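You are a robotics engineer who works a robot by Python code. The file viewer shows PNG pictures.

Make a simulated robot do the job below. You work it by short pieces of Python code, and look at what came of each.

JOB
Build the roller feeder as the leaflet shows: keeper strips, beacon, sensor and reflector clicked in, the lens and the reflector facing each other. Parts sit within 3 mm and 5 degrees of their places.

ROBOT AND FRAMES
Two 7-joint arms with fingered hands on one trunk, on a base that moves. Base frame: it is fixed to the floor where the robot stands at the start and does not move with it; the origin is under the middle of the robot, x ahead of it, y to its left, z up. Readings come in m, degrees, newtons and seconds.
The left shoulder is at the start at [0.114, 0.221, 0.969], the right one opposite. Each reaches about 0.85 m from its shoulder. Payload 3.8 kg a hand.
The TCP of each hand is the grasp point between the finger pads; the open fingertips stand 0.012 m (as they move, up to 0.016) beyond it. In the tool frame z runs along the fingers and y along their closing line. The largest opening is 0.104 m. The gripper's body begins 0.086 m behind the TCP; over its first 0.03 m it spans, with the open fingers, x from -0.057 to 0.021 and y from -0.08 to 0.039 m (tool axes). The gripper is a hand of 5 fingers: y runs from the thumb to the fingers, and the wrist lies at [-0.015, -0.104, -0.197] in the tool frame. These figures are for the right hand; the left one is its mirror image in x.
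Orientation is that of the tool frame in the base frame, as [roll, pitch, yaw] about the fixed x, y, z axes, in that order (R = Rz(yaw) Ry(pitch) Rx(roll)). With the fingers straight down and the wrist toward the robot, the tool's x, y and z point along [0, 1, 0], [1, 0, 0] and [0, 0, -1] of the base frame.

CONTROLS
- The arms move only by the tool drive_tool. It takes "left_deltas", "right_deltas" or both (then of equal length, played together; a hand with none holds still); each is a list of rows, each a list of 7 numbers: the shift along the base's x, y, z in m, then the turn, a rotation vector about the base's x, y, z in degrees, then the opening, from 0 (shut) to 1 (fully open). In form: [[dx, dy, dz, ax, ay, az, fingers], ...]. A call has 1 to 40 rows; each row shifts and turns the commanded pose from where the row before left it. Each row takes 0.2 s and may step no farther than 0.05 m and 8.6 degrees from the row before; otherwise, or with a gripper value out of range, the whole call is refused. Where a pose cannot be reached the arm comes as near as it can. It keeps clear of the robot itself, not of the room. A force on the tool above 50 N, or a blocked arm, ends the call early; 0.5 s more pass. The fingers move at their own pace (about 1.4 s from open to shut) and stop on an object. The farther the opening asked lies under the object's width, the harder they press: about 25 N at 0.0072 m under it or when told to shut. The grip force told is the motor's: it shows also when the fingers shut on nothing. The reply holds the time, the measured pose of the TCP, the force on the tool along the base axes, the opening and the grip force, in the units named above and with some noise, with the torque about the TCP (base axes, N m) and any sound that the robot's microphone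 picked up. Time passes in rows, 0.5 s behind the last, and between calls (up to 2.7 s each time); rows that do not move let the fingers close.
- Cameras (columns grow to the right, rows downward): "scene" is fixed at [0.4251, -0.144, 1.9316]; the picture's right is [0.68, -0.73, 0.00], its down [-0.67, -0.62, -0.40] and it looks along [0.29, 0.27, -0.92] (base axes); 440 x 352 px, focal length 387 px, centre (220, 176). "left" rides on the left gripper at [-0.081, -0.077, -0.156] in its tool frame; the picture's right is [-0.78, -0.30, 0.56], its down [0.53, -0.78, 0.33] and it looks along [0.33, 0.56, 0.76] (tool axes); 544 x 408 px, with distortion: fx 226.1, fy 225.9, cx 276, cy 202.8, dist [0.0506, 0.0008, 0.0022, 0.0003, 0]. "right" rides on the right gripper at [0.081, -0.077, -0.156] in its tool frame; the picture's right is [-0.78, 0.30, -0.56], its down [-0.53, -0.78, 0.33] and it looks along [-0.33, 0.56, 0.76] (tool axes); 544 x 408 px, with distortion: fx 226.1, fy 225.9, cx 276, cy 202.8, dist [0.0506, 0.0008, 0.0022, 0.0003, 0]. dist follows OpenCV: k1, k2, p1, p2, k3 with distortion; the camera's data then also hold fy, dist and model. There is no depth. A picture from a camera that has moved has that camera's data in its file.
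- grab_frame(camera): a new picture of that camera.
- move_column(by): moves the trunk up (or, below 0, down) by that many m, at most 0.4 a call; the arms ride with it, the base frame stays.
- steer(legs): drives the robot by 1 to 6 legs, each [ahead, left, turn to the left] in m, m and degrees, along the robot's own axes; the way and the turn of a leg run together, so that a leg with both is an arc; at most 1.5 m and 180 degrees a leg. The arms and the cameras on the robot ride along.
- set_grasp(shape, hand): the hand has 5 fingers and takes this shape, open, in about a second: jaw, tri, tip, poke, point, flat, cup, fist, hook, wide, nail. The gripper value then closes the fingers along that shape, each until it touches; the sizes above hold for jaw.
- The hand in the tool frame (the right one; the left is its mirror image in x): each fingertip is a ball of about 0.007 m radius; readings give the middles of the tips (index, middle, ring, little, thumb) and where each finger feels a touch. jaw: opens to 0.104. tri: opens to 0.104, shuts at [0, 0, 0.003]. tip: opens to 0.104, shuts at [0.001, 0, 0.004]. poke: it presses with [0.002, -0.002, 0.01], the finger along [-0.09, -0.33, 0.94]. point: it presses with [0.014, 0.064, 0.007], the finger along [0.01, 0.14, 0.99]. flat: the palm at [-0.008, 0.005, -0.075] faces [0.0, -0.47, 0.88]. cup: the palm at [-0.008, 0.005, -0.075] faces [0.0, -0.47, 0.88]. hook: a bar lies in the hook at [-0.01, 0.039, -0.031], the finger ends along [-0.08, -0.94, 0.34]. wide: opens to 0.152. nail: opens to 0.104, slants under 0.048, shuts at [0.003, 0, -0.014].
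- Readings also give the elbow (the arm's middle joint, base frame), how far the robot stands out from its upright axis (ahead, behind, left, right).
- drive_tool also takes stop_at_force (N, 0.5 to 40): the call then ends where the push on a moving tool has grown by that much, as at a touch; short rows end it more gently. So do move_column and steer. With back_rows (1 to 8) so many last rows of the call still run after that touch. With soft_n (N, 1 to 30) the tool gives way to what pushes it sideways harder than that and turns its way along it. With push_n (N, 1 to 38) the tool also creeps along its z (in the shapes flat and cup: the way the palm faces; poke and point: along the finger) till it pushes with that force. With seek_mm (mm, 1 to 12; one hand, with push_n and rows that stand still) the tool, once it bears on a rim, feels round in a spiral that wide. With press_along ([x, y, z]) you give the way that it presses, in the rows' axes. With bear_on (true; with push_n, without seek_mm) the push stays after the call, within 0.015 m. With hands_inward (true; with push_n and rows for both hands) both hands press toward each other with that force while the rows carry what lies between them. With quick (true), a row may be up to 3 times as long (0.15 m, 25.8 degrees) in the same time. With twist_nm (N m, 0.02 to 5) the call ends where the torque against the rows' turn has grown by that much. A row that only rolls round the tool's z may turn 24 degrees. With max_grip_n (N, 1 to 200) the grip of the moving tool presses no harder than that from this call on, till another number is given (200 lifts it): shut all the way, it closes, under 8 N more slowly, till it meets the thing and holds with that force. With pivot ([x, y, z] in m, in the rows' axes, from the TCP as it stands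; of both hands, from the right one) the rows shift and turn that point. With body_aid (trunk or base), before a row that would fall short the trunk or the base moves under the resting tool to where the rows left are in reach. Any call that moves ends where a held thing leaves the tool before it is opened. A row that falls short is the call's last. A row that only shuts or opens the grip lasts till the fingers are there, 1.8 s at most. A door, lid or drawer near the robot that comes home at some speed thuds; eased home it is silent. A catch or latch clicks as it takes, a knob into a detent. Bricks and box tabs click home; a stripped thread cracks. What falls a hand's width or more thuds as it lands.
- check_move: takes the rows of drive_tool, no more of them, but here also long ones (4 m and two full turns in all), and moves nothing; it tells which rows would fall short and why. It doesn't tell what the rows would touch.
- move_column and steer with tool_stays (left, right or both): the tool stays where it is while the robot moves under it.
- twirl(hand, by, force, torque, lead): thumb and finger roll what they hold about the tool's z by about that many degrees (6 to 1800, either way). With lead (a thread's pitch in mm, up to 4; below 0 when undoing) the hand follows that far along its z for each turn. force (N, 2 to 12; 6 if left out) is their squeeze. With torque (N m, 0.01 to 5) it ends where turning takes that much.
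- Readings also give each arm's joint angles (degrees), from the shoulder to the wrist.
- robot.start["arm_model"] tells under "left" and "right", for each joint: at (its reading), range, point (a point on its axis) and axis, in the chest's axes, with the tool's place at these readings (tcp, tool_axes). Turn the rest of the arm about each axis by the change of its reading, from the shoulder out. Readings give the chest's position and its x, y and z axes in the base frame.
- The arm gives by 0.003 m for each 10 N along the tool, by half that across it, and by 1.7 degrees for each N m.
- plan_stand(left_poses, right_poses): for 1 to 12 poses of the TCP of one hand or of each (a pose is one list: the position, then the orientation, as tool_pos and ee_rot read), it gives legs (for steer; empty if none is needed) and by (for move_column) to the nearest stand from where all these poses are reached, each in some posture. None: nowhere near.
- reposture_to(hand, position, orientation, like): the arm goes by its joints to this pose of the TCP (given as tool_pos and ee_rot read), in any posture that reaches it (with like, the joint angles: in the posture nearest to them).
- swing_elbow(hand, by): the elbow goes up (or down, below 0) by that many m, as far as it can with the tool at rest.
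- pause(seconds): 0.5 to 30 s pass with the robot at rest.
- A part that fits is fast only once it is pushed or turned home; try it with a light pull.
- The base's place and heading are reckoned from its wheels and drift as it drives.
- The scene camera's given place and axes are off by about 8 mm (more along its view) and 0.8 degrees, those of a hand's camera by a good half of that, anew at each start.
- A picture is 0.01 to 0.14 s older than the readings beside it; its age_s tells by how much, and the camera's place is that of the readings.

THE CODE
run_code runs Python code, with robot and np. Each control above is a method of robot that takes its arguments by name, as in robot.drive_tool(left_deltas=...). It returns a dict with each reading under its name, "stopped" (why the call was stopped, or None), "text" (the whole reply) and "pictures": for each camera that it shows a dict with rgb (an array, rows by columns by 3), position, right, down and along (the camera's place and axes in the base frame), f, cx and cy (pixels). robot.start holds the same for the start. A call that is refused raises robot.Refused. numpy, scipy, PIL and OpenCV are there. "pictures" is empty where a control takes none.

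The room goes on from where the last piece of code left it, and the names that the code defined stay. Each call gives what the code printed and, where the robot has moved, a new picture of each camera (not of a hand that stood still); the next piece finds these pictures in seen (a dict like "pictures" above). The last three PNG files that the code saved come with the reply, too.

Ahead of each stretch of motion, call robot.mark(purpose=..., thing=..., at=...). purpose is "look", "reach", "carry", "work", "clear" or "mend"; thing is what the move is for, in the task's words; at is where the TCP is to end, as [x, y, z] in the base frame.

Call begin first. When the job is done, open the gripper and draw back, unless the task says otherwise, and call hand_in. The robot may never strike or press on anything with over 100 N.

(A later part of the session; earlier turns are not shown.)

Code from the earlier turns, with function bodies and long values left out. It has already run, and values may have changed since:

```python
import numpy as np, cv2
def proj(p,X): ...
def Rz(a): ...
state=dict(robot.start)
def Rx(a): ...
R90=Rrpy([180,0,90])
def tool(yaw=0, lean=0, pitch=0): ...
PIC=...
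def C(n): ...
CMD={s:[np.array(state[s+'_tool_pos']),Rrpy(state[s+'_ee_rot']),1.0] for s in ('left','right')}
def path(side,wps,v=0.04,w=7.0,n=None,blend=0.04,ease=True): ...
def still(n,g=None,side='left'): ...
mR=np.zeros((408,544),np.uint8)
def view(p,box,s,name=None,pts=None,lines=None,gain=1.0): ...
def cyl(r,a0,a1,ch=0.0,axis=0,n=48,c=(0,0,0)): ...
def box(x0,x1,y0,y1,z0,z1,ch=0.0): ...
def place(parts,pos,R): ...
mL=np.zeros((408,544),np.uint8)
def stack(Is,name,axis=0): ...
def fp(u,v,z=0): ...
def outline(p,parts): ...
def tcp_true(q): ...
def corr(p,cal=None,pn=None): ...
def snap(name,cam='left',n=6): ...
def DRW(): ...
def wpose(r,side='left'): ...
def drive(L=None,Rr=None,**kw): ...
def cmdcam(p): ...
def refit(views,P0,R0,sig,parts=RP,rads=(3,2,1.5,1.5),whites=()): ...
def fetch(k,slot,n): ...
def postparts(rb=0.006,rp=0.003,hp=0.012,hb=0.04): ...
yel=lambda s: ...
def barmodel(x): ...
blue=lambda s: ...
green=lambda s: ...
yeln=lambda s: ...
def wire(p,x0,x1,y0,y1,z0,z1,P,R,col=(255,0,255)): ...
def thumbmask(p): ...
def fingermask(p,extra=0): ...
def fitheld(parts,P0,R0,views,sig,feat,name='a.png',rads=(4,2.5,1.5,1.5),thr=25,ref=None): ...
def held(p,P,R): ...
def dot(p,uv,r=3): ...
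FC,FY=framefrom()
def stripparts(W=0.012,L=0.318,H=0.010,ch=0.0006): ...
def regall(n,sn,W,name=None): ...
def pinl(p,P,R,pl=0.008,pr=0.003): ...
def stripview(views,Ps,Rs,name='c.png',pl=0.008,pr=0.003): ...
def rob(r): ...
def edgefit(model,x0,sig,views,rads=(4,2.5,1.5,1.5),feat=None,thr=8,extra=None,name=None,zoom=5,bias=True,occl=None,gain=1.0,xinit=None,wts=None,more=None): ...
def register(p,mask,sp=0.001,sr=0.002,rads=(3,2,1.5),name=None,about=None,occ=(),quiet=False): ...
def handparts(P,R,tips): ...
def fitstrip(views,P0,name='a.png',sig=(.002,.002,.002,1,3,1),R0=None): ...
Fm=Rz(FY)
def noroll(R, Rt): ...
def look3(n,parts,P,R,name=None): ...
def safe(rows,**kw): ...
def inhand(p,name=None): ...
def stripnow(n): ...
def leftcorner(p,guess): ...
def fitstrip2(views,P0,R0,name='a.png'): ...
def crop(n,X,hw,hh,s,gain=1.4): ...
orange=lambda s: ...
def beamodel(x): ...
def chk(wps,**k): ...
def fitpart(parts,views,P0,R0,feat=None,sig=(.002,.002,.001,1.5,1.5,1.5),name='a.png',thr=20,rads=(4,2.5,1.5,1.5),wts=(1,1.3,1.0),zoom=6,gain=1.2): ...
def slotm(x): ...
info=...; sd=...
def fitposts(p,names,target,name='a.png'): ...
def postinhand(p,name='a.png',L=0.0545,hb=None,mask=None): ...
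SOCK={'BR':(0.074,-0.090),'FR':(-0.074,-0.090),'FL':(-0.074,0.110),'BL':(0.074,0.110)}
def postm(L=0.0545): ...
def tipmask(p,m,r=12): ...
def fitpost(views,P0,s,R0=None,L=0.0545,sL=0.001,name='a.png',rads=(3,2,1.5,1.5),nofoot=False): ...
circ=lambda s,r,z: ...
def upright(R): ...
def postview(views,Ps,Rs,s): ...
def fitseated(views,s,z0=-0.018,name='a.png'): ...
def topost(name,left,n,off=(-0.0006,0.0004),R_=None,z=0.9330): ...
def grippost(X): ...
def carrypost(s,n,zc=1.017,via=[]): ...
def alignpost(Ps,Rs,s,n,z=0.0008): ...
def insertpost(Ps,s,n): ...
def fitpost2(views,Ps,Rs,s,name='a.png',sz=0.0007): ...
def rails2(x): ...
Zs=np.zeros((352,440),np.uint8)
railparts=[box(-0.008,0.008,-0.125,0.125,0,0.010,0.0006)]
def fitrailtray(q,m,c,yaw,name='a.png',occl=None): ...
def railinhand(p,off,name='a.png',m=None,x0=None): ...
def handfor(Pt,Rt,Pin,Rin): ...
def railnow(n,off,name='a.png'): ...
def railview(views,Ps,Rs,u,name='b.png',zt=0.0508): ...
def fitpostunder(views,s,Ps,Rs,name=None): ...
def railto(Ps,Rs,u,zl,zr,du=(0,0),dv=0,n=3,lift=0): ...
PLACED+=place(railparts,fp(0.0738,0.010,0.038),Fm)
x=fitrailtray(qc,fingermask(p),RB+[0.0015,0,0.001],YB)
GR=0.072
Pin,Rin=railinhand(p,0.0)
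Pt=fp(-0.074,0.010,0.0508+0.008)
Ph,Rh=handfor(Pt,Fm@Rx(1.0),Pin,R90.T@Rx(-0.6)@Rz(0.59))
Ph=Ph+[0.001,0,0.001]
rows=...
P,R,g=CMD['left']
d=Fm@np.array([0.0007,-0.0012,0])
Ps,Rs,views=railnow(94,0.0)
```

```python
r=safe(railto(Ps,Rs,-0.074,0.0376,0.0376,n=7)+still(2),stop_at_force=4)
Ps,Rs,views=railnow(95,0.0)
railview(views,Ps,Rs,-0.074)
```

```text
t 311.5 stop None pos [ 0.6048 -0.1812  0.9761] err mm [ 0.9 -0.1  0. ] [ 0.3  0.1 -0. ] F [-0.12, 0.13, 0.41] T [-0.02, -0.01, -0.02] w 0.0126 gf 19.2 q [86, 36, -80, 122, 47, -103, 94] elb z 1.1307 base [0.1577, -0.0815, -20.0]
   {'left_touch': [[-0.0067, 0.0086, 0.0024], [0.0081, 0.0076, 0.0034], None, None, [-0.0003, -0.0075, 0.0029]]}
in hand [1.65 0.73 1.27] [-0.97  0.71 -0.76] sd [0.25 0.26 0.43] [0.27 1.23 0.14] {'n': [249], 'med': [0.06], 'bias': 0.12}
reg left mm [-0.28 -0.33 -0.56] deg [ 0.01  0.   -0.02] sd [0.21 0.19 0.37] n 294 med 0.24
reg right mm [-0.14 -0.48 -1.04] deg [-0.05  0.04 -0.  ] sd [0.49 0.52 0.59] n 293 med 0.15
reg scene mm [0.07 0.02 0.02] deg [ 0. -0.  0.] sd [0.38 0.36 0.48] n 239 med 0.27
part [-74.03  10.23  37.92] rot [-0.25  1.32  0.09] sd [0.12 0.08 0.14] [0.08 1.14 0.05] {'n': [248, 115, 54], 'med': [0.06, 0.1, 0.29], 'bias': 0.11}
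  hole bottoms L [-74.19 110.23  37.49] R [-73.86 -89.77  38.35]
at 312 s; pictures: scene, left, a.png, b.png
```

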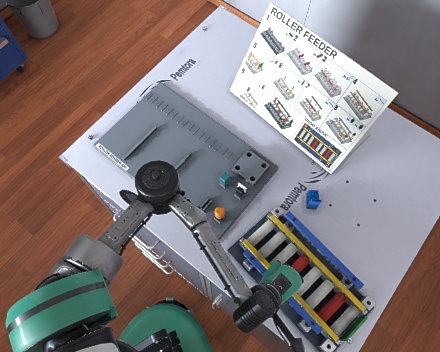

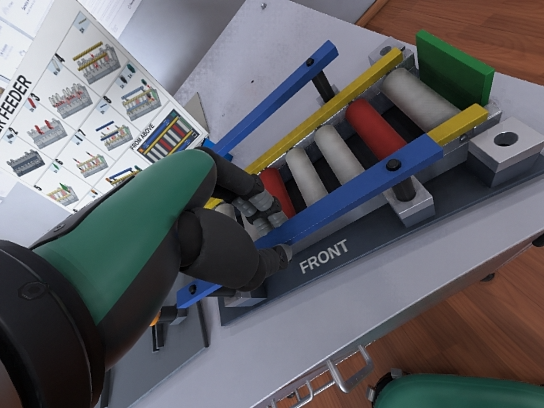

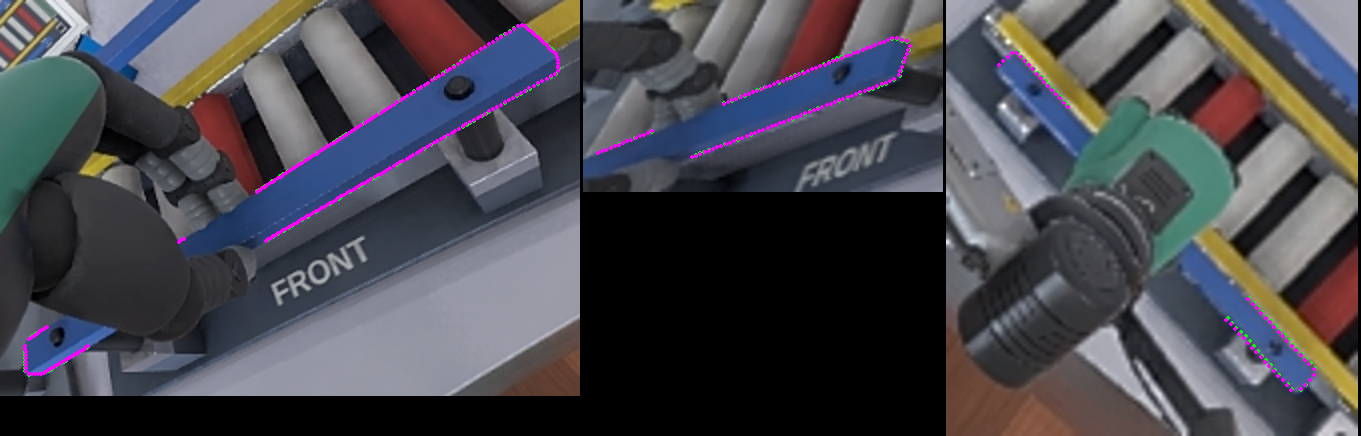

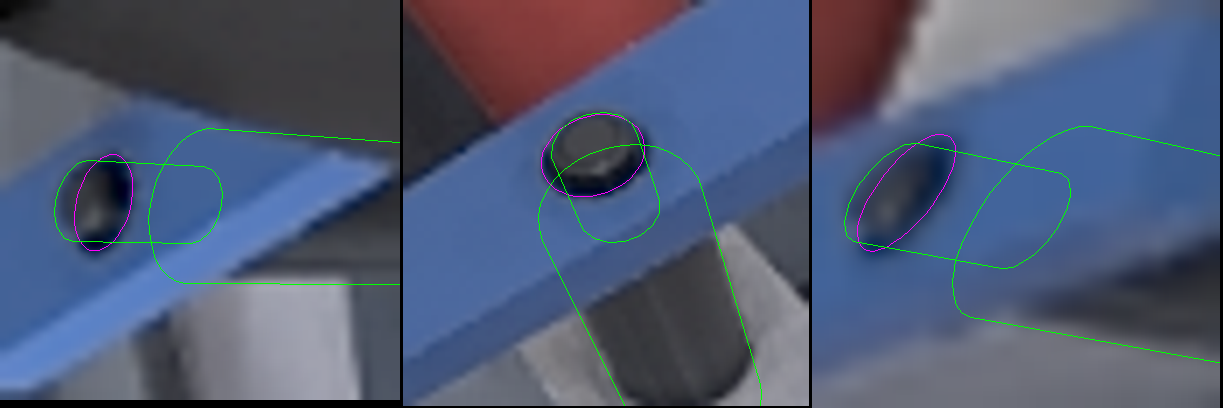

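```python
PLACED+=place(railparts,fp(-0.074,0.010,0.038),Fm)
def cr(n,X,half=0.045,px=420,gain=1.4,lines=None):
    q=C(n) if isinstance(n,str) else n; u=proj(q,X)[0]; h=int(half*q['f']/((np.array(X)-q['position'])@q['along'])); h=min(h,70)
    return view(q,(u[0]-h,u[1]-h,u[0]+h,u[1]+h),max(2,int(px/2/h)),gain=gain,lines=lines(q) if lines else None)
Xs=np.array([0.746,0.125,0.915]); Xr=np.array([0.752,0.068,0.915])
stack([cr(n,Xs) for n in ['L60','L69','L73','L77']],'a.png',1)
stack([cr(n,Xr) for n in ['L60','L69','L73','L77']],'b.png',1)
stack([cr(n,Xr) for n in ['L65','L0','R0','L79']],'c.png',1)
```

```text
at 312 s; pictures: a.png, b.png, c.png
```

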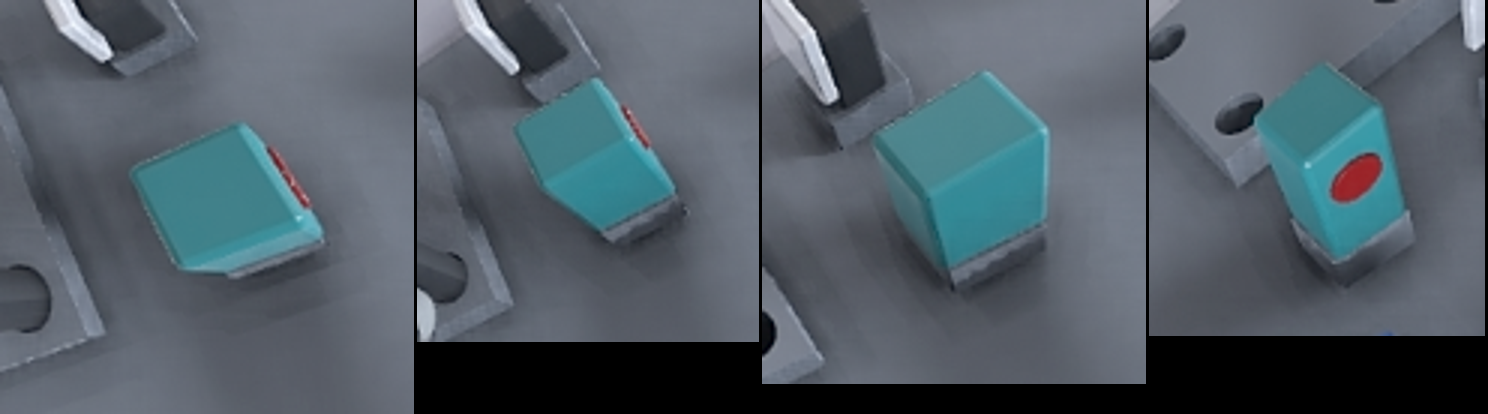

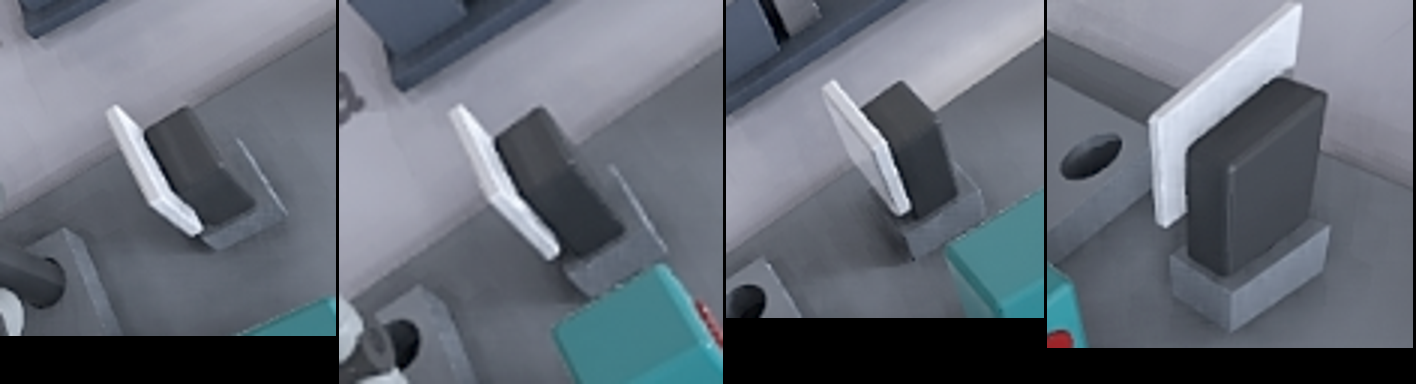

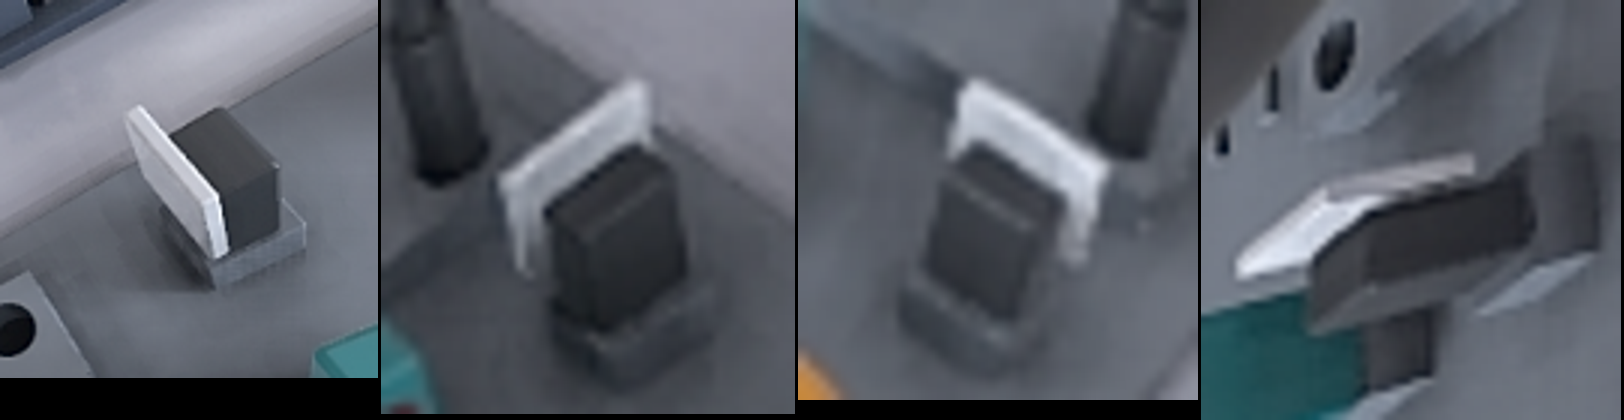

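```python
teal=lambda s:(0.5*(s[...,1]+s[...,2])-s[...,0])*1.3
def vw(n): 
    q=C(n); return (q,fingermask(PIC[n]) if n[0]=='L' and PIC[n]['state'].get('left_shape')=='tri' else (mL if n[0]=='L' else (mR if n[0]=='R' else Zs)))
def senm(x): return place([box(-x[4]/2,x[4]/2,-x[5]/2,x[5]/2,-x[6],0,0.0012)],x[:3],Rz(x[3]))
VS=[vw(n) for n in ['L60','L69','L73','L77','L65','S_89','L0','R0']]
x=[0.749,0.123,0.940,3.1,0.022,0.018,0.045]
for rads in [(10,7,5,3),(3,2,1.5)]:
    x,sd,info=edgefit(senm,x,[.005,.005,.005,3,.003,.003,.006],VS,feat=teal,rads=rads,thr=15,name='a.png',zoom=5)
print(x.round(4),sd.round(4),info); SEN=x.copy()
def refm(x): return place([box(-x[4]/2,x[4]/2,-x[5]/2,x[5]/2,-x[6],0,0.0008),box(x[4]/2,x[4]/2+x[7],-x[8]/2,x[8]/2,x[9]-x[10],x[9],0.0003)],x[:3],Rz(x[3]))
x=np.array([0.751,0.068,0.926,3.1,0.012,0.024,0.032,0.003,0.030,0.009,0.030])
stack([cr(n,Xr,lines=lambda q:outline(q,refm(x))) for n in ['L60','L73','L77','L65']],'b.png',1)
```

```text
Traceback (most recent call last):
  File "code156", line 5, in <module>
    VS=[vw(n) for n in ['L60','L69','L73','L77','L65','S_89','L0','R0']]
        ~~^^^
  File "code156", line 3, in vw
    q=C(n); return (q,fingermask(PIC[n]) if n[0]=='L' and PIC[n]['state'].get('left_shape')=='tri' else (mL if n[0]=='L' else (mR if n[0]=='R' else Zs)))
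                                                          ~~~~~~^^^^^^^^^
KeyError: 'state'
at 312 s; pictures: none, as the robot has not moved
```

```python
def vw(n): 
    q=C(n); return (q,fingermask(PIC[n]) if n[0]=='L' and PIC[n].get('state',{}).get('left_shape')=='tri' else (mL if n[0]=='L' else (mR if n[0]=='R' else Zs)))
VS=[vw(n) for n in ['L60','L69','L73','L77','L65','S_89','L0','R0']]
x=[0.749,0.123,0.940,3.1,0.022,0.018,0.045]
for rads in [(10,7,5,3),(3,2,1.5)]:
    x,sd,info=edgefit(senm,x,[.005,.005,.005,3,.003,.003,.006],VS,feat=teal,rads=rads,thr=15,name='a.png',zoom=5)
print(x.round(4),sd.round(4),info); SEN=x.copy()
def refm(x): return place([box(-x[4]/2,x[4]/2,-x[5]/2,x[5]/2,-x[6],0,0.0008),box(x[4]/2,x[4]/2+x[7],-x[8]/2,x[8]/2,x[9]-x[10],x[9],0.0003)],x[:3],Rz(x[3]))
x=np.array([0.751,0.068,0.926,3.1,0.012,0.024,0.032,0.003,0.030,0.009,0.030])
stack([cr(n,Xr,lines=lambda q:outline(q,refm(x))) for n in ['L60','L73','L77','L65']],'b.png',1)
```

```text
[0.7427 0.1233 0.9372 3.1065 0.0226 0.0195 0.0405] [0.0001 0.     0.0002 0.3069 0.0002 0.0001 0.0003] {'n': [51, 97, 87, 110, 111, 20, 43, 41], 'med': [0.39, 0.52, 0.96, 0.2, 0.37, 0.31, 0.28, 0.32], 'bias': 0.07}
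at 312 s; pictures: a.png, b.png
```

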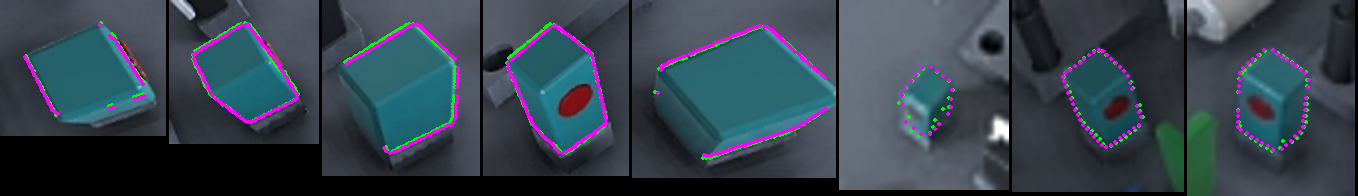

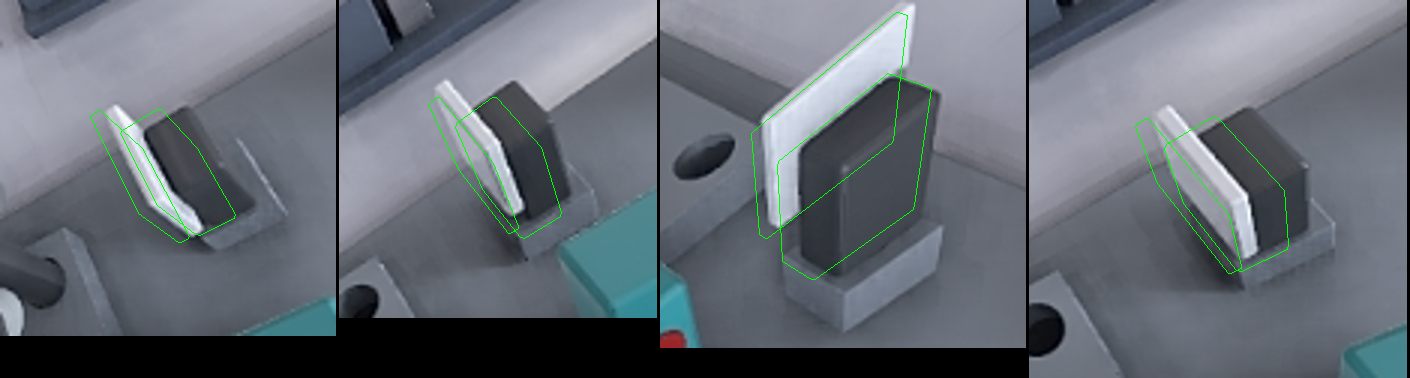

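```python
def regv(n):
    q=C(n); m=fingermask(PIC[n]); P=wpose(PIC[n]['state'])[0]
    sv=PLACED[:]; PLACED[:]=sv[:-2]
    q=register(q,m,sp=0.001,sr=0.0005,about=P); PLACED[:]=sv
    return (q,m)
VR={n:regv(n) for n in ['L60','L65','L69','L73']}
VS=[VR['L60'],VR['L69'],VR['L73'],vw('L77'),VR['L65'],vw('S_89'),vw('L0'),vw('R0')]
def senm(x): return place([box(-x[4]/2,x[4]/2,-x[5]/2,x[5]/2,-x[6],0,0.0012)],x[:3],Rz(x[3]))
x=SEN.copy(); x[4]=0.024; x[0]=0.7425
for rads in [(5,3),(3,2,1.5)]:
    x,sd,info=edgefit(senm,x,[.005,.005,.005,3,.003,.003,.006],VS,feat=teal,rads=rads,thr=15,name='a.png',zoom=5)
print(x.round(4),sd.round(4),info); SEN=x.copy()
x=np.array([0.746,0.067,0.926,3.1,0.012,0.024,0.032,0.003,0.030,0.009,0.030])
VS2=[VR['L60'],VR['L69'],VR['L73'],vw('L77'),VR['L65'],vw('L0'),vw('R0')]
for rads in [(5,4,3),(3,2,1.5),(1.5,1.5)]:
    x,sd,info=edgefit(refm,x,[.003,.003,.003,2,.002,.002,.003,.001,.002,.003,.003],VS2,rads=rads,thr=15,name='b.png',zoom=5)
print(x.round(4),sd.round(4),info); REF=x.copy()
stack([cr(v[0],Xr,lines=lambda q:outline(q,refm(x))) for v in [VR['L60'],VR['L73'],vw('L77'),VR['L65']]],'c.png',1)
```

```text
reg left mm [ 0.26 -1.52  0.25] deg [-0.  0.  0.] sd [0.17 0.48 0.38] n 203 med 0.19
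reg left mm [-0.41 -0.62  0.26] deg [ 0.  0. -0.] sd [0.16 0.73 0.59] n 180 med 0.15
reg left mm [-0.48  0.01 -1.22] deg [ 0. -0. -0.] sd [0.22 0.66 0.44] n 155 med 0.18
reg left mm [-1.54  0.38 -0.83] deg [ 0.   -0.   -0.01] sd [0.18 0.83 0.53] n 181 med 0.14
[0.7423 0.1235 0.9379 5.0601 0.023  0.0192 0.0415] [0.     0.     0.0002 0.294  0.0001 0.0001 0.0003] {'n': [111, 99, 119, 112, 110, 20, 41, 41], 'med': [0.41, 0.33, 0.41, 0.24, 0.8, 0.29, 0.26, 0.25], 'bias': -0.04}
[0.7458 0.0682 0.9296 3.2607 0.0132 0.0191 0.0365 0.004  0.0285 0.0084 0.0286] [0.0001 0.0001 0.0002 0.2241 0.0001 0.0002 0.0004 0.0001 0.0002 0.0002 0.0005] {'n': [88, 78, 91, 117, 105, 44, 42], 'med': [0.31, 0.44, 0.21, 0.13, 0.18, 0.37, 0.37], 'bias': -0.06}
at 312 s; pictures: a.png, b.png, c.png
```

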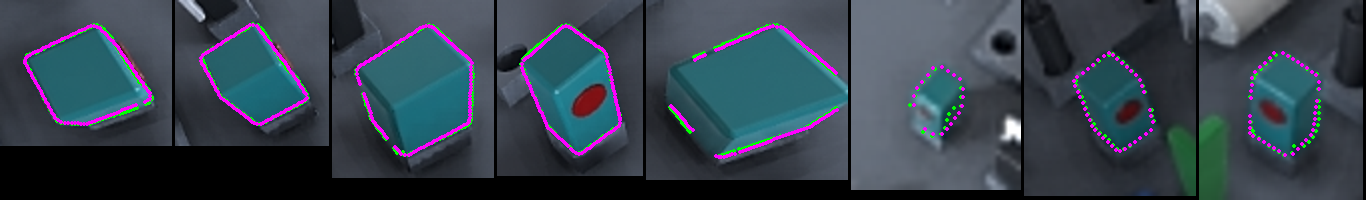

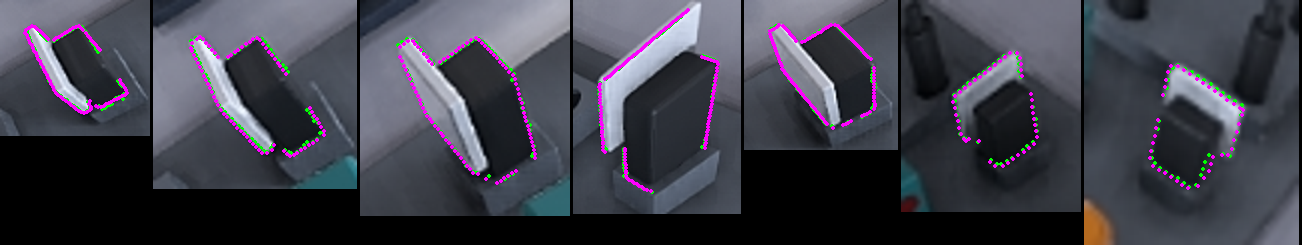

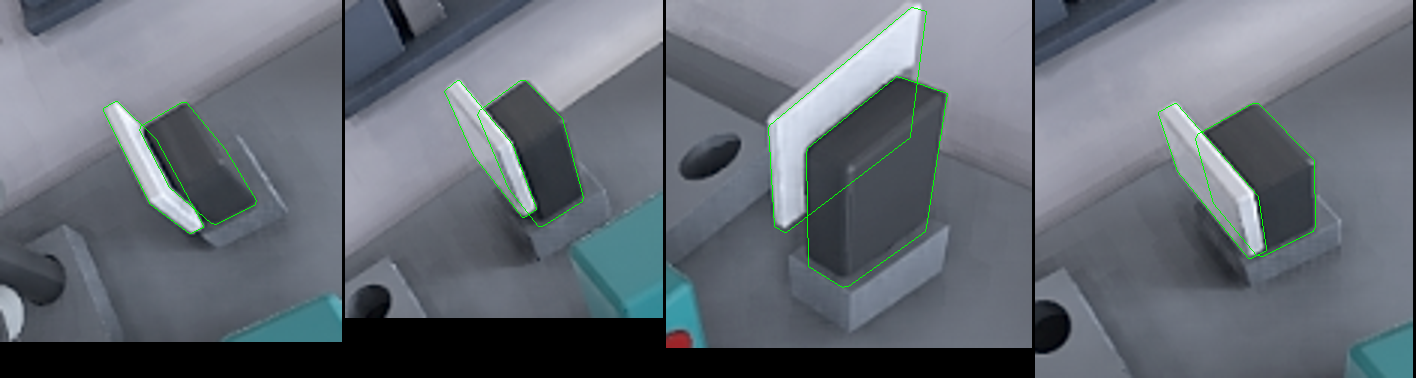

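```python
def beam2(x): return [cyl(x[3],x[2]-x[4],x[2],0.0022,axis=2,n=32,c=(x[0],x[1],0)),cyl(x[5],x[2]-x[6],x[2]-x[4]+0.001,0.0005,axis=2,n=24,c=(x[0],x[1],0))]
BE=np.array([0.6562,0.0631,0.9502,0.013,0.028,0.010,0.055])
names=['L60','L69','L73','L77','L65','L78','L0','R0','L2']
VV={n:(VR[n] if n in VR else vw(n)) for n in names}
SE=np.array([0.7423,0.1235,0.938,3.1,0.024,0.020,0.042]); RE=REF.copy()
def lensm(x): return place([cyl(0.006,-x[4]/2-0.0012,-x[4]/2+0.001,axis=0,n=20,c=(0,0,-0.014))],x[:3],Rz(x[3]))
for it in range(3):
    for n in names:
        q,m=VV[n]; allp=senm(SE)+lensm(SE)+refm(RE)+(beam2(BE) if n in('L60','L69','L0','R0') else [])
        t,sd,info=edgefit(lambda t:[V+t for V in allp],[0,0,0],[.0007]*3,[(q,m)],rads=(2.5,1.5),thr=12)
        q=dict(q); q['position']=q['position']-t; VV[n]=(q,m)
    vs=list(VV.values())
    SE,sd,i1=edgefit(lambda x:senm(x)+lensm(x),SE,[.002,.002,.002,2,.002,.002,.003],vs,rads=(2.5,1.5),thr=12,occl=refm(RE),name='a.png')
    RE,sd,i2=edgefit(refm,RE,[.002,.002,.003,2,.002,.002,.003,.001,.002,.003,.003],vs,rads=(2.5,1.5),thr=12,occl=senm(SE),name='b.png')
    BE,sd,i3=edgefit(beam2,BE,[.001,.001,.002,.001,.002,.001,.003],[VV[n] for n in('L60','L69','L0','R0')],rads=(2.5,1.5),thr=12)
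print(SE.round(4),i1); print(RE.round(4),i2); print(BE.round(4),i3)
stack([cr(VV[n][0],Xr,lines=lambda q:outline(q,refm(RE))) for n in ['L60','L73','L77','L65']],'a.png',1)
stack([cr(VV[n][0],Xs,lines=lambda q:outline(q,senm(SE)+lensm(SE))) for n in ['L60','L73','L77','L78']],'b.png',1)
stack([cr(VV[n][0],BE[:3]-[0,0,0.03],half=0.05,lines=lambda q:outline(q,beam2(BE))) for n in ['L60','L69','L0','R0']],'c.png',1)
```

```text
[0.7425 0.1235 0.9384 2.9243 0.0238 0.0194 0.045 ] {'n': [97, 88, 119, 108, 145, 125, 44, 44, 52], 'med': [0.18, 0.39, 0.18, 0.24, 0.15, 0.34, 0.25, 0.24, 0.54], 'bias': -0.06}
[0.7457 0.0685 0.93   3.3261 0.0137 0.0191 0.0339 0.0037 0.0279 0.0078 0.0275] {'n': [81, 81, 91, 153, 105, 116, 47, 38, 45], 'med': [0.28, 0.22, 0.14, 0.15, 0.13, 0.17, 0.21, 0.24, 0.27], 'bias': -0.02}
[0.6561 0.0639 0.9506 0.0129 0.028  0.0108 0.0547] {'n': [153, 140, 52, 45], 'med': [0.21, 0.23, 0.13, 0.17], 'bias': 0.02}
at 312 s; pictures: a.png, b.png, c.png
```

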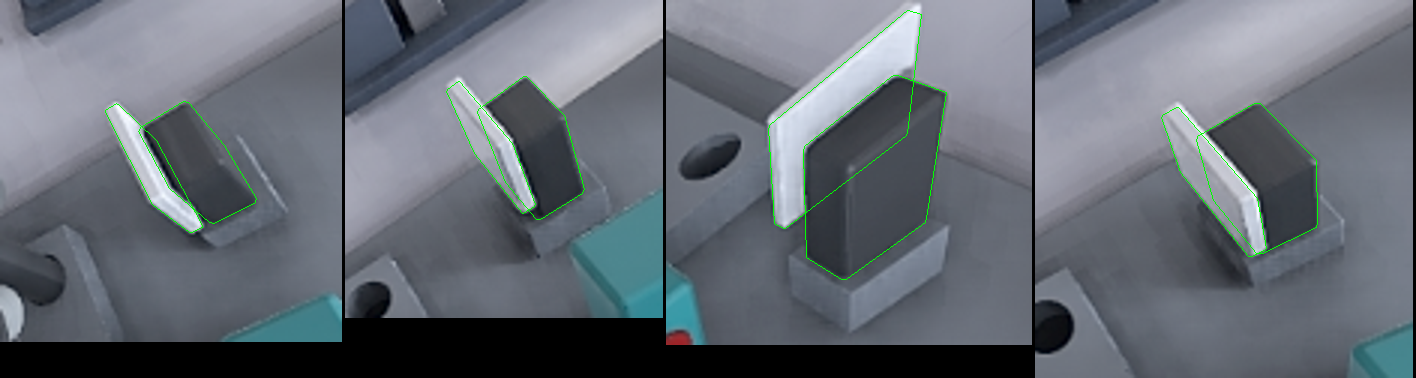

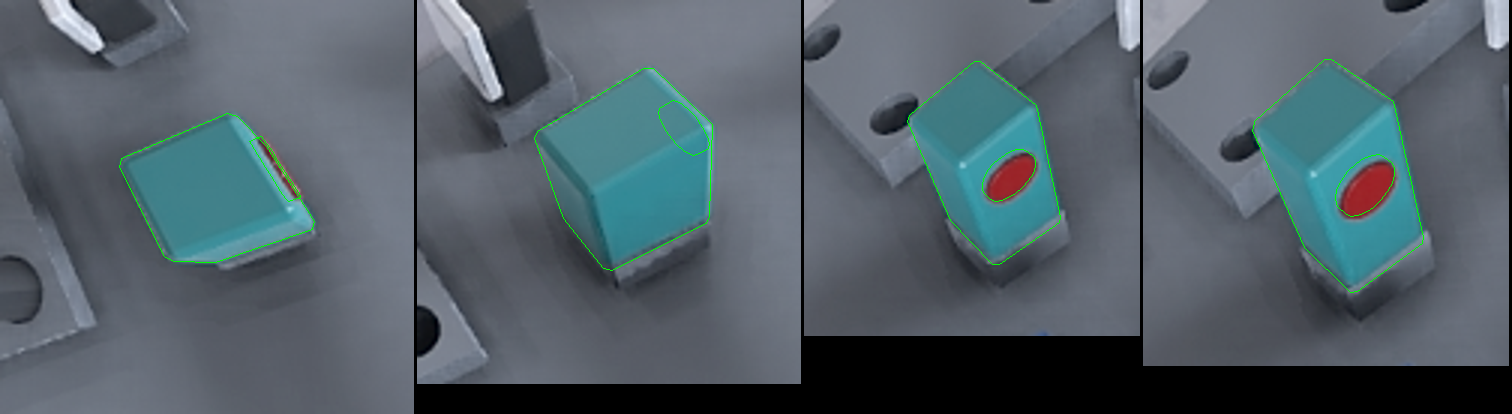

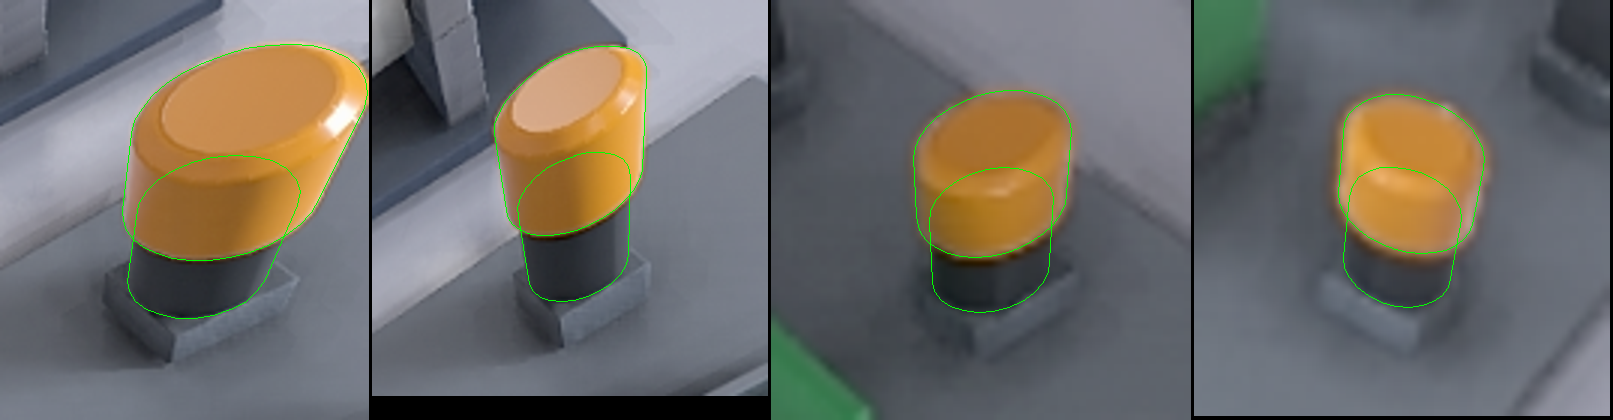

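```python
P,R,g=CMD['left']
robot.mark(purpose='clear',thing='guide rail',at=[float(P[0]),float(P[1]),1.02])
r=drive([[0,0,0,0,0,0,0.22]])
P,R,g=CMD['left']
Rf=tool(3.1,0); RC=np.array([0.7457,0.0685,0.930]); pre=RC+Rz(3.1)@[0.002+0.0012,0,0]+[0,0,0.022]
robot.mark(purpose='reach',thing='reflector',at=[float(v) for v in pre])
rows=path('left',[(np.r_[P[:2],1.025],R,0.22),(np.r_[pre[:2],1.015],Rf,0.23),(pre,Rf,0.23)],v=0.04,w=7.5,blend=0.025)
print(len(rows)); r=safe(rows+still(2,0.23))
refparts=[box(-0.007,0.007,-0.0097,0.0097,0,0.035,0.0008),box(0.007,0.0108,-0.014,0.014,0.015,0.043,0.0003)]
senparts=[box(-0.012,0.012,-0.0098,0.0098,0,0.044,0.0012),cyl(0.006,-0.0132,-0.011,axis=0,n=20,c=(0,0,0.030))]
beaparts=[cyl(0.013,0.027,0.055,0.0022,axis=2,n=32),cyl(0.0109,0,0.028,0.0005,axis=2,n=24)]
RB0=np.array([0.7457,0.0685,0.895]); SB0=np.array([0.7425,0.1235,0.8946]); BB0=np.array([0.6561,0.0637,0.8956])
def traycheck(p,items,name='a.png'):
    qc=cmdcam(p); m=fingermask(p); allp=sum([place(a,b,Rz(3.1)) for a,b in items],[])
    t=[0,0,0]
    t,sd,info=edgefit(lambda t:[V+t for V in allp],t,[.003,.003,.002],[(qc,m)],rads=(4,3,2,1.5),thr=12,name=name,zoom=6,gain=1.4)
    print('shift',(t*1000).round(2),(sd*1000).round(2),info); return t
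p=snap('L96'); t=traycheck(p,[(refparts,RB0),(senparts,SB0),(beaparts,BB0)])
```

```text
t 313.0 stop None pos [ 0.6048 -0.1812  0.9762] err mm [ 0.9 -0.1  0.1] [ 0.3  0.1 -0. ] F [0.13, 0.16, 0.05] T [0.01, 0.0, 0.01] w 0.0232 gf 0.0 q [86, 36, -80, 122, 47, -103, 94] elb z 1.1307 base [0.1577, -0.0815, -20.0]
12
t 316.0 stop None pos [0.7485 0.0677 0.9517] err mm [-0.4 -0.9 -0.3] [-0.2 -0.   0. ] F [0.25, -0.23, -0.38] T [-0.01, 0.0, 0.02] w 0.0253 gf 0.1 q [78, 78, -74, 118, 52, -73, 68] elb z 1.1567 base [0.1576, -0.0815, -20.0]
shift [ 1.02  3.4  -3.06] [0.07 0.16 0.31] {'n': [134], 'med': [0.34], 'bias': 0.21}
at 316 s; pictures: scene, left, a.png
```

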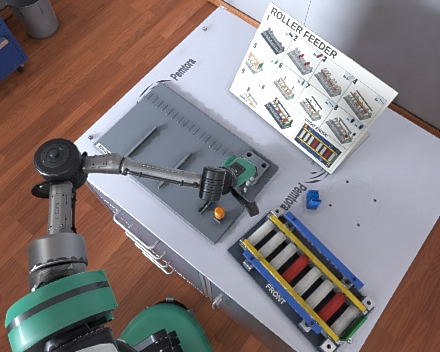

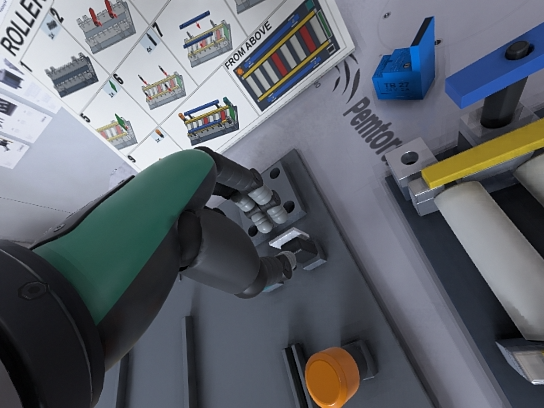

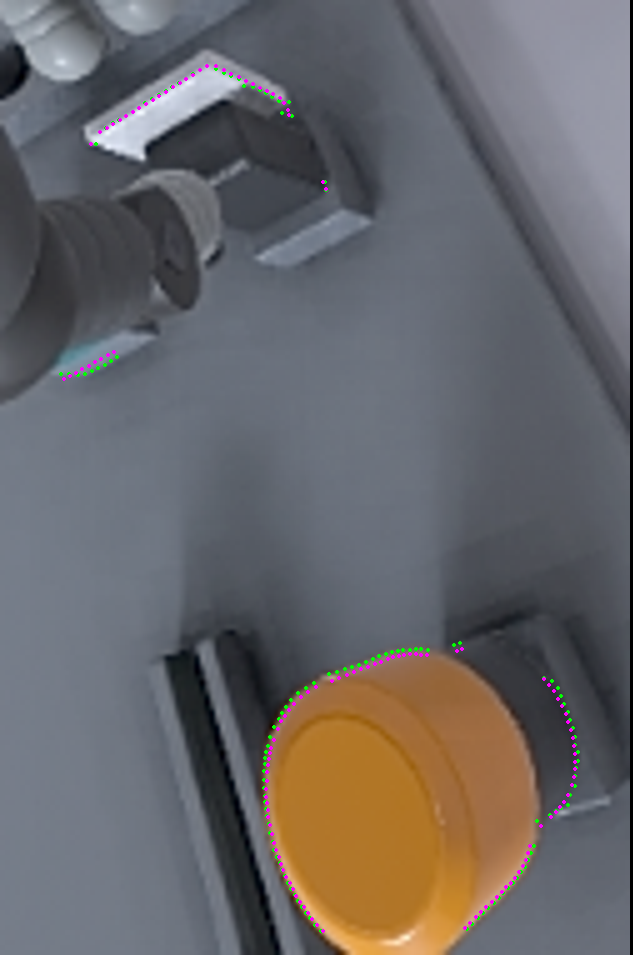

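```python
def traycheck(p,items,name='a.png',t0=None):
    qc=cmdcam(p); m=fingermask(p); allp=sum([place(a,b,Rz(3.1)) for a,b in items],[])
    if t0 is None:
        q=register(corr(p),m,sp=0.001,sr=0.0005,about=CMD['left'][0]); t0=CMD['left'][0]-tcp_true(q)[0]; print('by frame',(t0*1000).round(2))
    t,sd,info=edgefit(lambda t:[V+t for V in allp],t0,[.001,.001,.0007],[(qc,m)],rads=(2,1.5,1.5),thr=12,name=name,zoom=6,gain=1.4)
    print('shift',(t*1000).round(2),(sd*1000).round(2),info); return t
t=traycheck(p,[(refparts,RB0),(beaparts,BB0)])
qc=cmdcam(p); view(qc,(240,200,340,290),10,'b.png',lines=outline(qc,place(refparts,RB0+t,Rz(3.1))),gain=1.4)
print(state['left_fingertips'])
```

```text
reg left mm [ 0.07 -0.81 -0.86] deg [ 0.  0. -0.] sd [0.19 0.15 0.37] n 220 med 0.34
by frame [2.   2.06 0.22]
shift [1.72 1.2  1.21] [0.05 0.11 0.22] {'n': [159], 'med': [0.14], 'bias': -0.06}
[[-0.0088, 0.019, 0.0041], [0.0086, 0.019, 0.0036], [0.0245, -0.0072, -0.0553], [0.0361, -0.0083, -0.061], [0.0002, -0.0201, 0.0026]]
at 316 s; pictures: a.png, b.png
```

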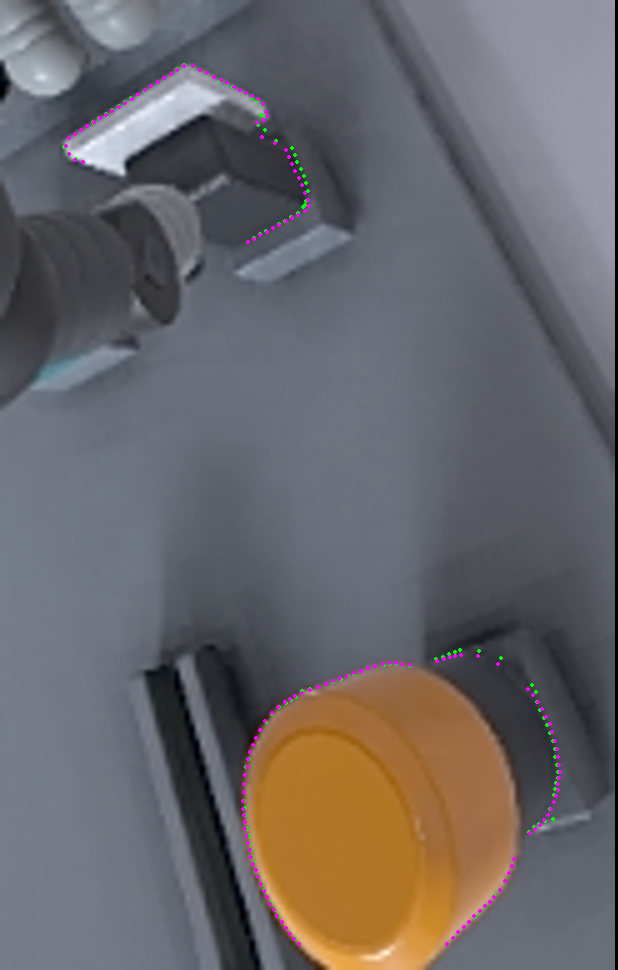

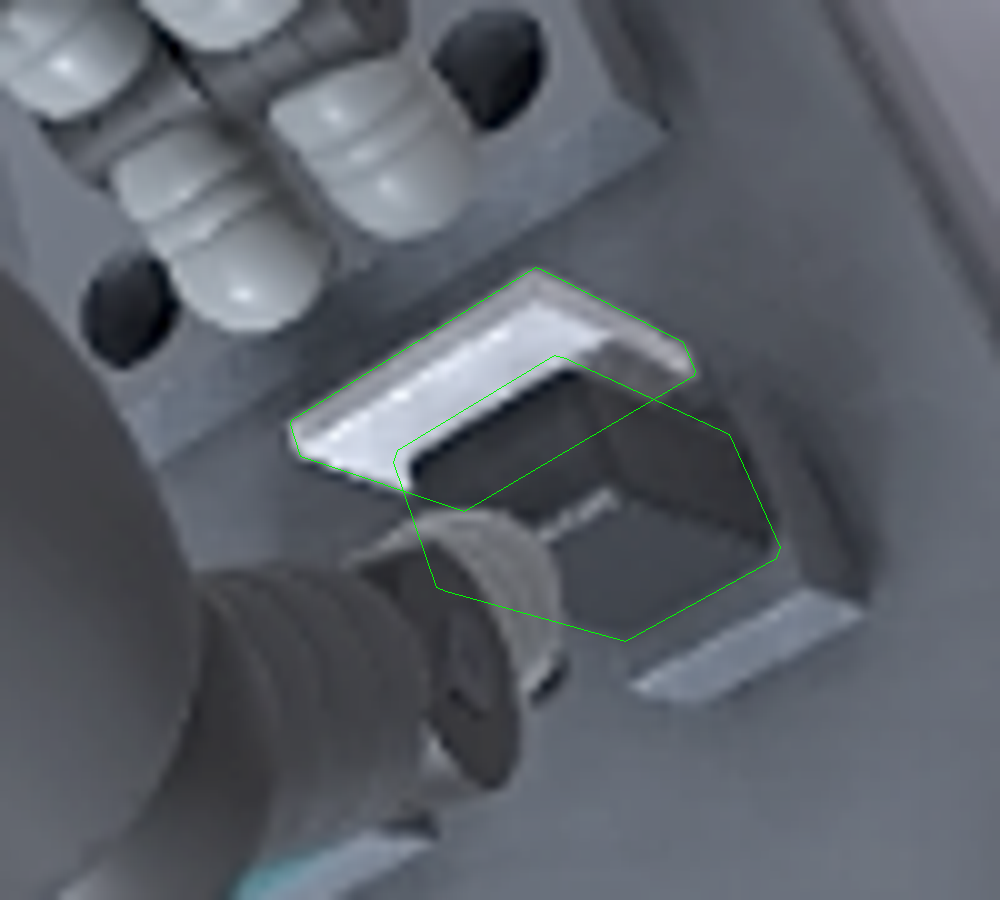

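```python
tg=np.array([0.7498,0.0698,0.9256]); GR=0.088
robot.mark(purpose='reach',thing='reflector',at=[float(v) for v in tg])
rows=path('left',[(tg+[0,0,0.016],Rf,0.23),(tg,Rf,0.23)],v=0.009,blend=0.005)
r=safe(rows+[[0,0,0,0,0,0,GR]]+still(2,GR))
print(r['left_fingertips'])
p=snap('L97'); qc=cmdcam(p); view(qc,(240,200,340,290),10,'b.png',lines=outline(qc,place(refparts,RB0+t,Rz(3.1))),gain=1.4)
```

```text
t 319.0 stop None pos [0.7512 0.0678 0.9255] err mm [ 1.4 -2.  -0.1] [-0.2 -0.   0. ] F [0.14, -0.05, 0.15] T [-0.02, 0.03, 0.0] w 0.0139 gf 19.6 q [75, 78, -76, 117, 48, -70, 70] elb z 1.1508 base [0.1577, -0.0815, -20.0]
   {'left_touch': [[-0.0095, 0.0104, 0.0031], [0.0088, 0.0087, 0.0029], None, None, [-0.0006, -0.0082, 0.0027]]}
[[-0.0096, 0.014, 0.003], [0.0088, 0.0144, 0.0037], [0.0252, -0.0059, -0.0633], [0.0361, -0.0074, -0.0685], [-0.0006, -0.0128, 0.0017]]
at 319 s; pictures: scene, left, b.png
```

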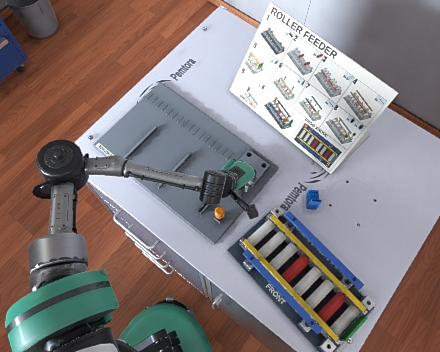

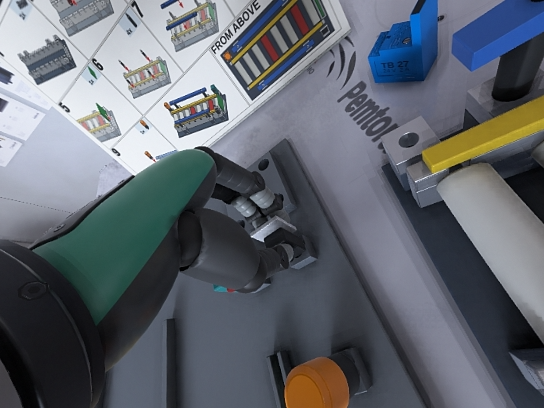

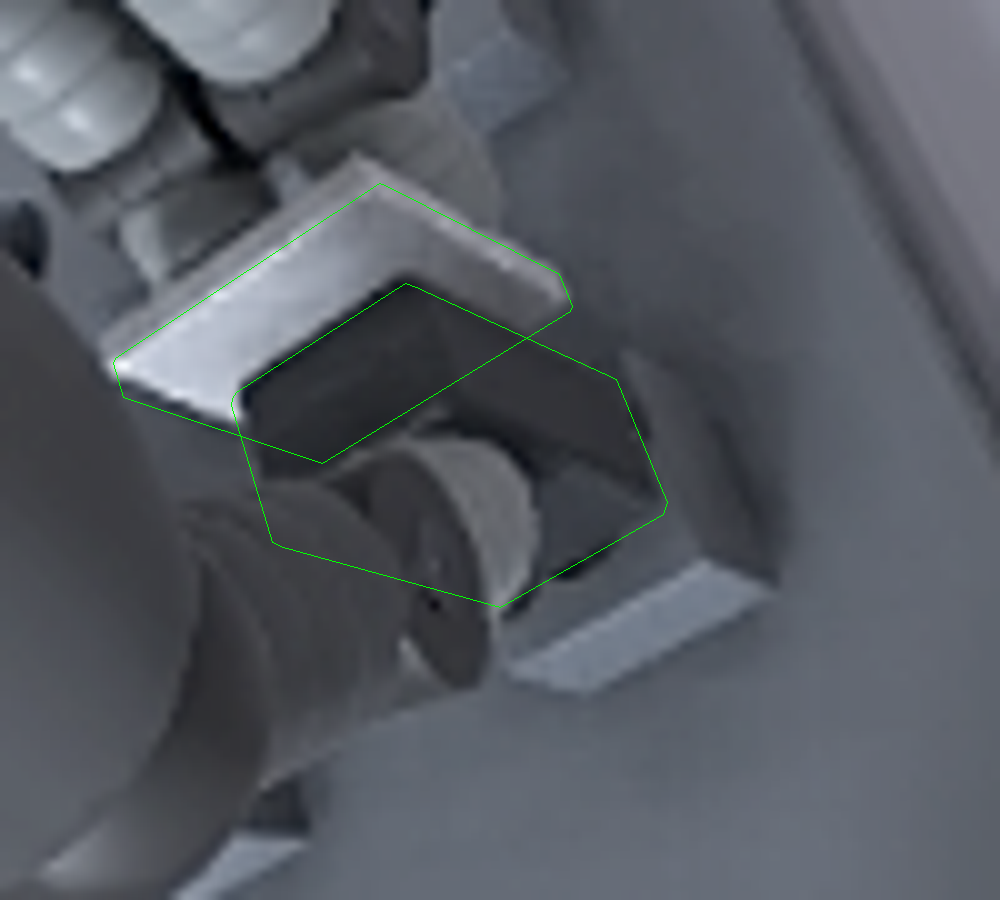

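```python
P,R,g=CMD['left']; s=(-0.074,-0.158)
Rh=tool(FY,0); tg=fp(s[0]+0.002,s[1],-0.002+0.0445+0.010)
robot.mark(purpose='carry',thing='reflector',at=[float(v) for v in tg])
rows=path('left',[(np.r_[P[:2],1.042],R,GR),(np.r_[tg[:2],1.042],Rh,GR),(tg,Rh,GR)],v=0.033,blend=0.025)
print(len(rows)); r=safe(rows+still(3,GR))
pin=[cyl(0.005,-0.014,0.001,0.0005,axis=2,n=20)]
P,R=wpose(state); P0=P+Fm@[-0.0015,0,-0.0295]
views=look3(98,refparts+pin,P0,Fm)
def show3(views,parts,P0,R0,name='a.png',zc=0.012,half=0.042):
    stack([cr(q,P0+[0,0,zc],half=half,px=560,gain=1.5,lines=(lambda q:outline(q,place(parts,P0,R0))) if parts else None) for q,m in views],name,1)
show3(views,refparts+pin,P0,Fm); show3(views,None,P0,Fm,'b.png')
```

```text
21
t 323.9 stop None pos [ 0.5892 -0.3507  0.9833] err mm [-1.2 -1.2  0.7] [-0.1  0.   0.4] F [0.06, -0.02, -0.07] T [0.0, -0.03, -0.01] w 0.0138 gf 16.5 q [96, 4, -89, 89, 53, -97, 98] elb z 1.1723 base [0.1577, -0.0815, -20.0]
   {'left_touch': [[-0.0082, 0.0087, 0.0024], [0.0082, 0.0088, 0.0039], None, None, [0.0011, -0.0095, 0.0024]]}
reg left mm [-1.56  0.35 -0.69] deg [ 0.    0.02 -0.01] sd [0.32 0.26 0.54] n 183 med 0.29
reg right mm [-0.21 -0.54 -0.98] deg [-0.04  0.03 -0.01] sd [0.52 0.58 0.6 ] n 197 med 0.15
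reg scene mm [0.04 0.03 0.02] deg [ 0. -0.  0.] sd [0.4  0.37 0.48] n 173 med 0.22
at 324 s; pictures: scene, left, a.png, b.png
```

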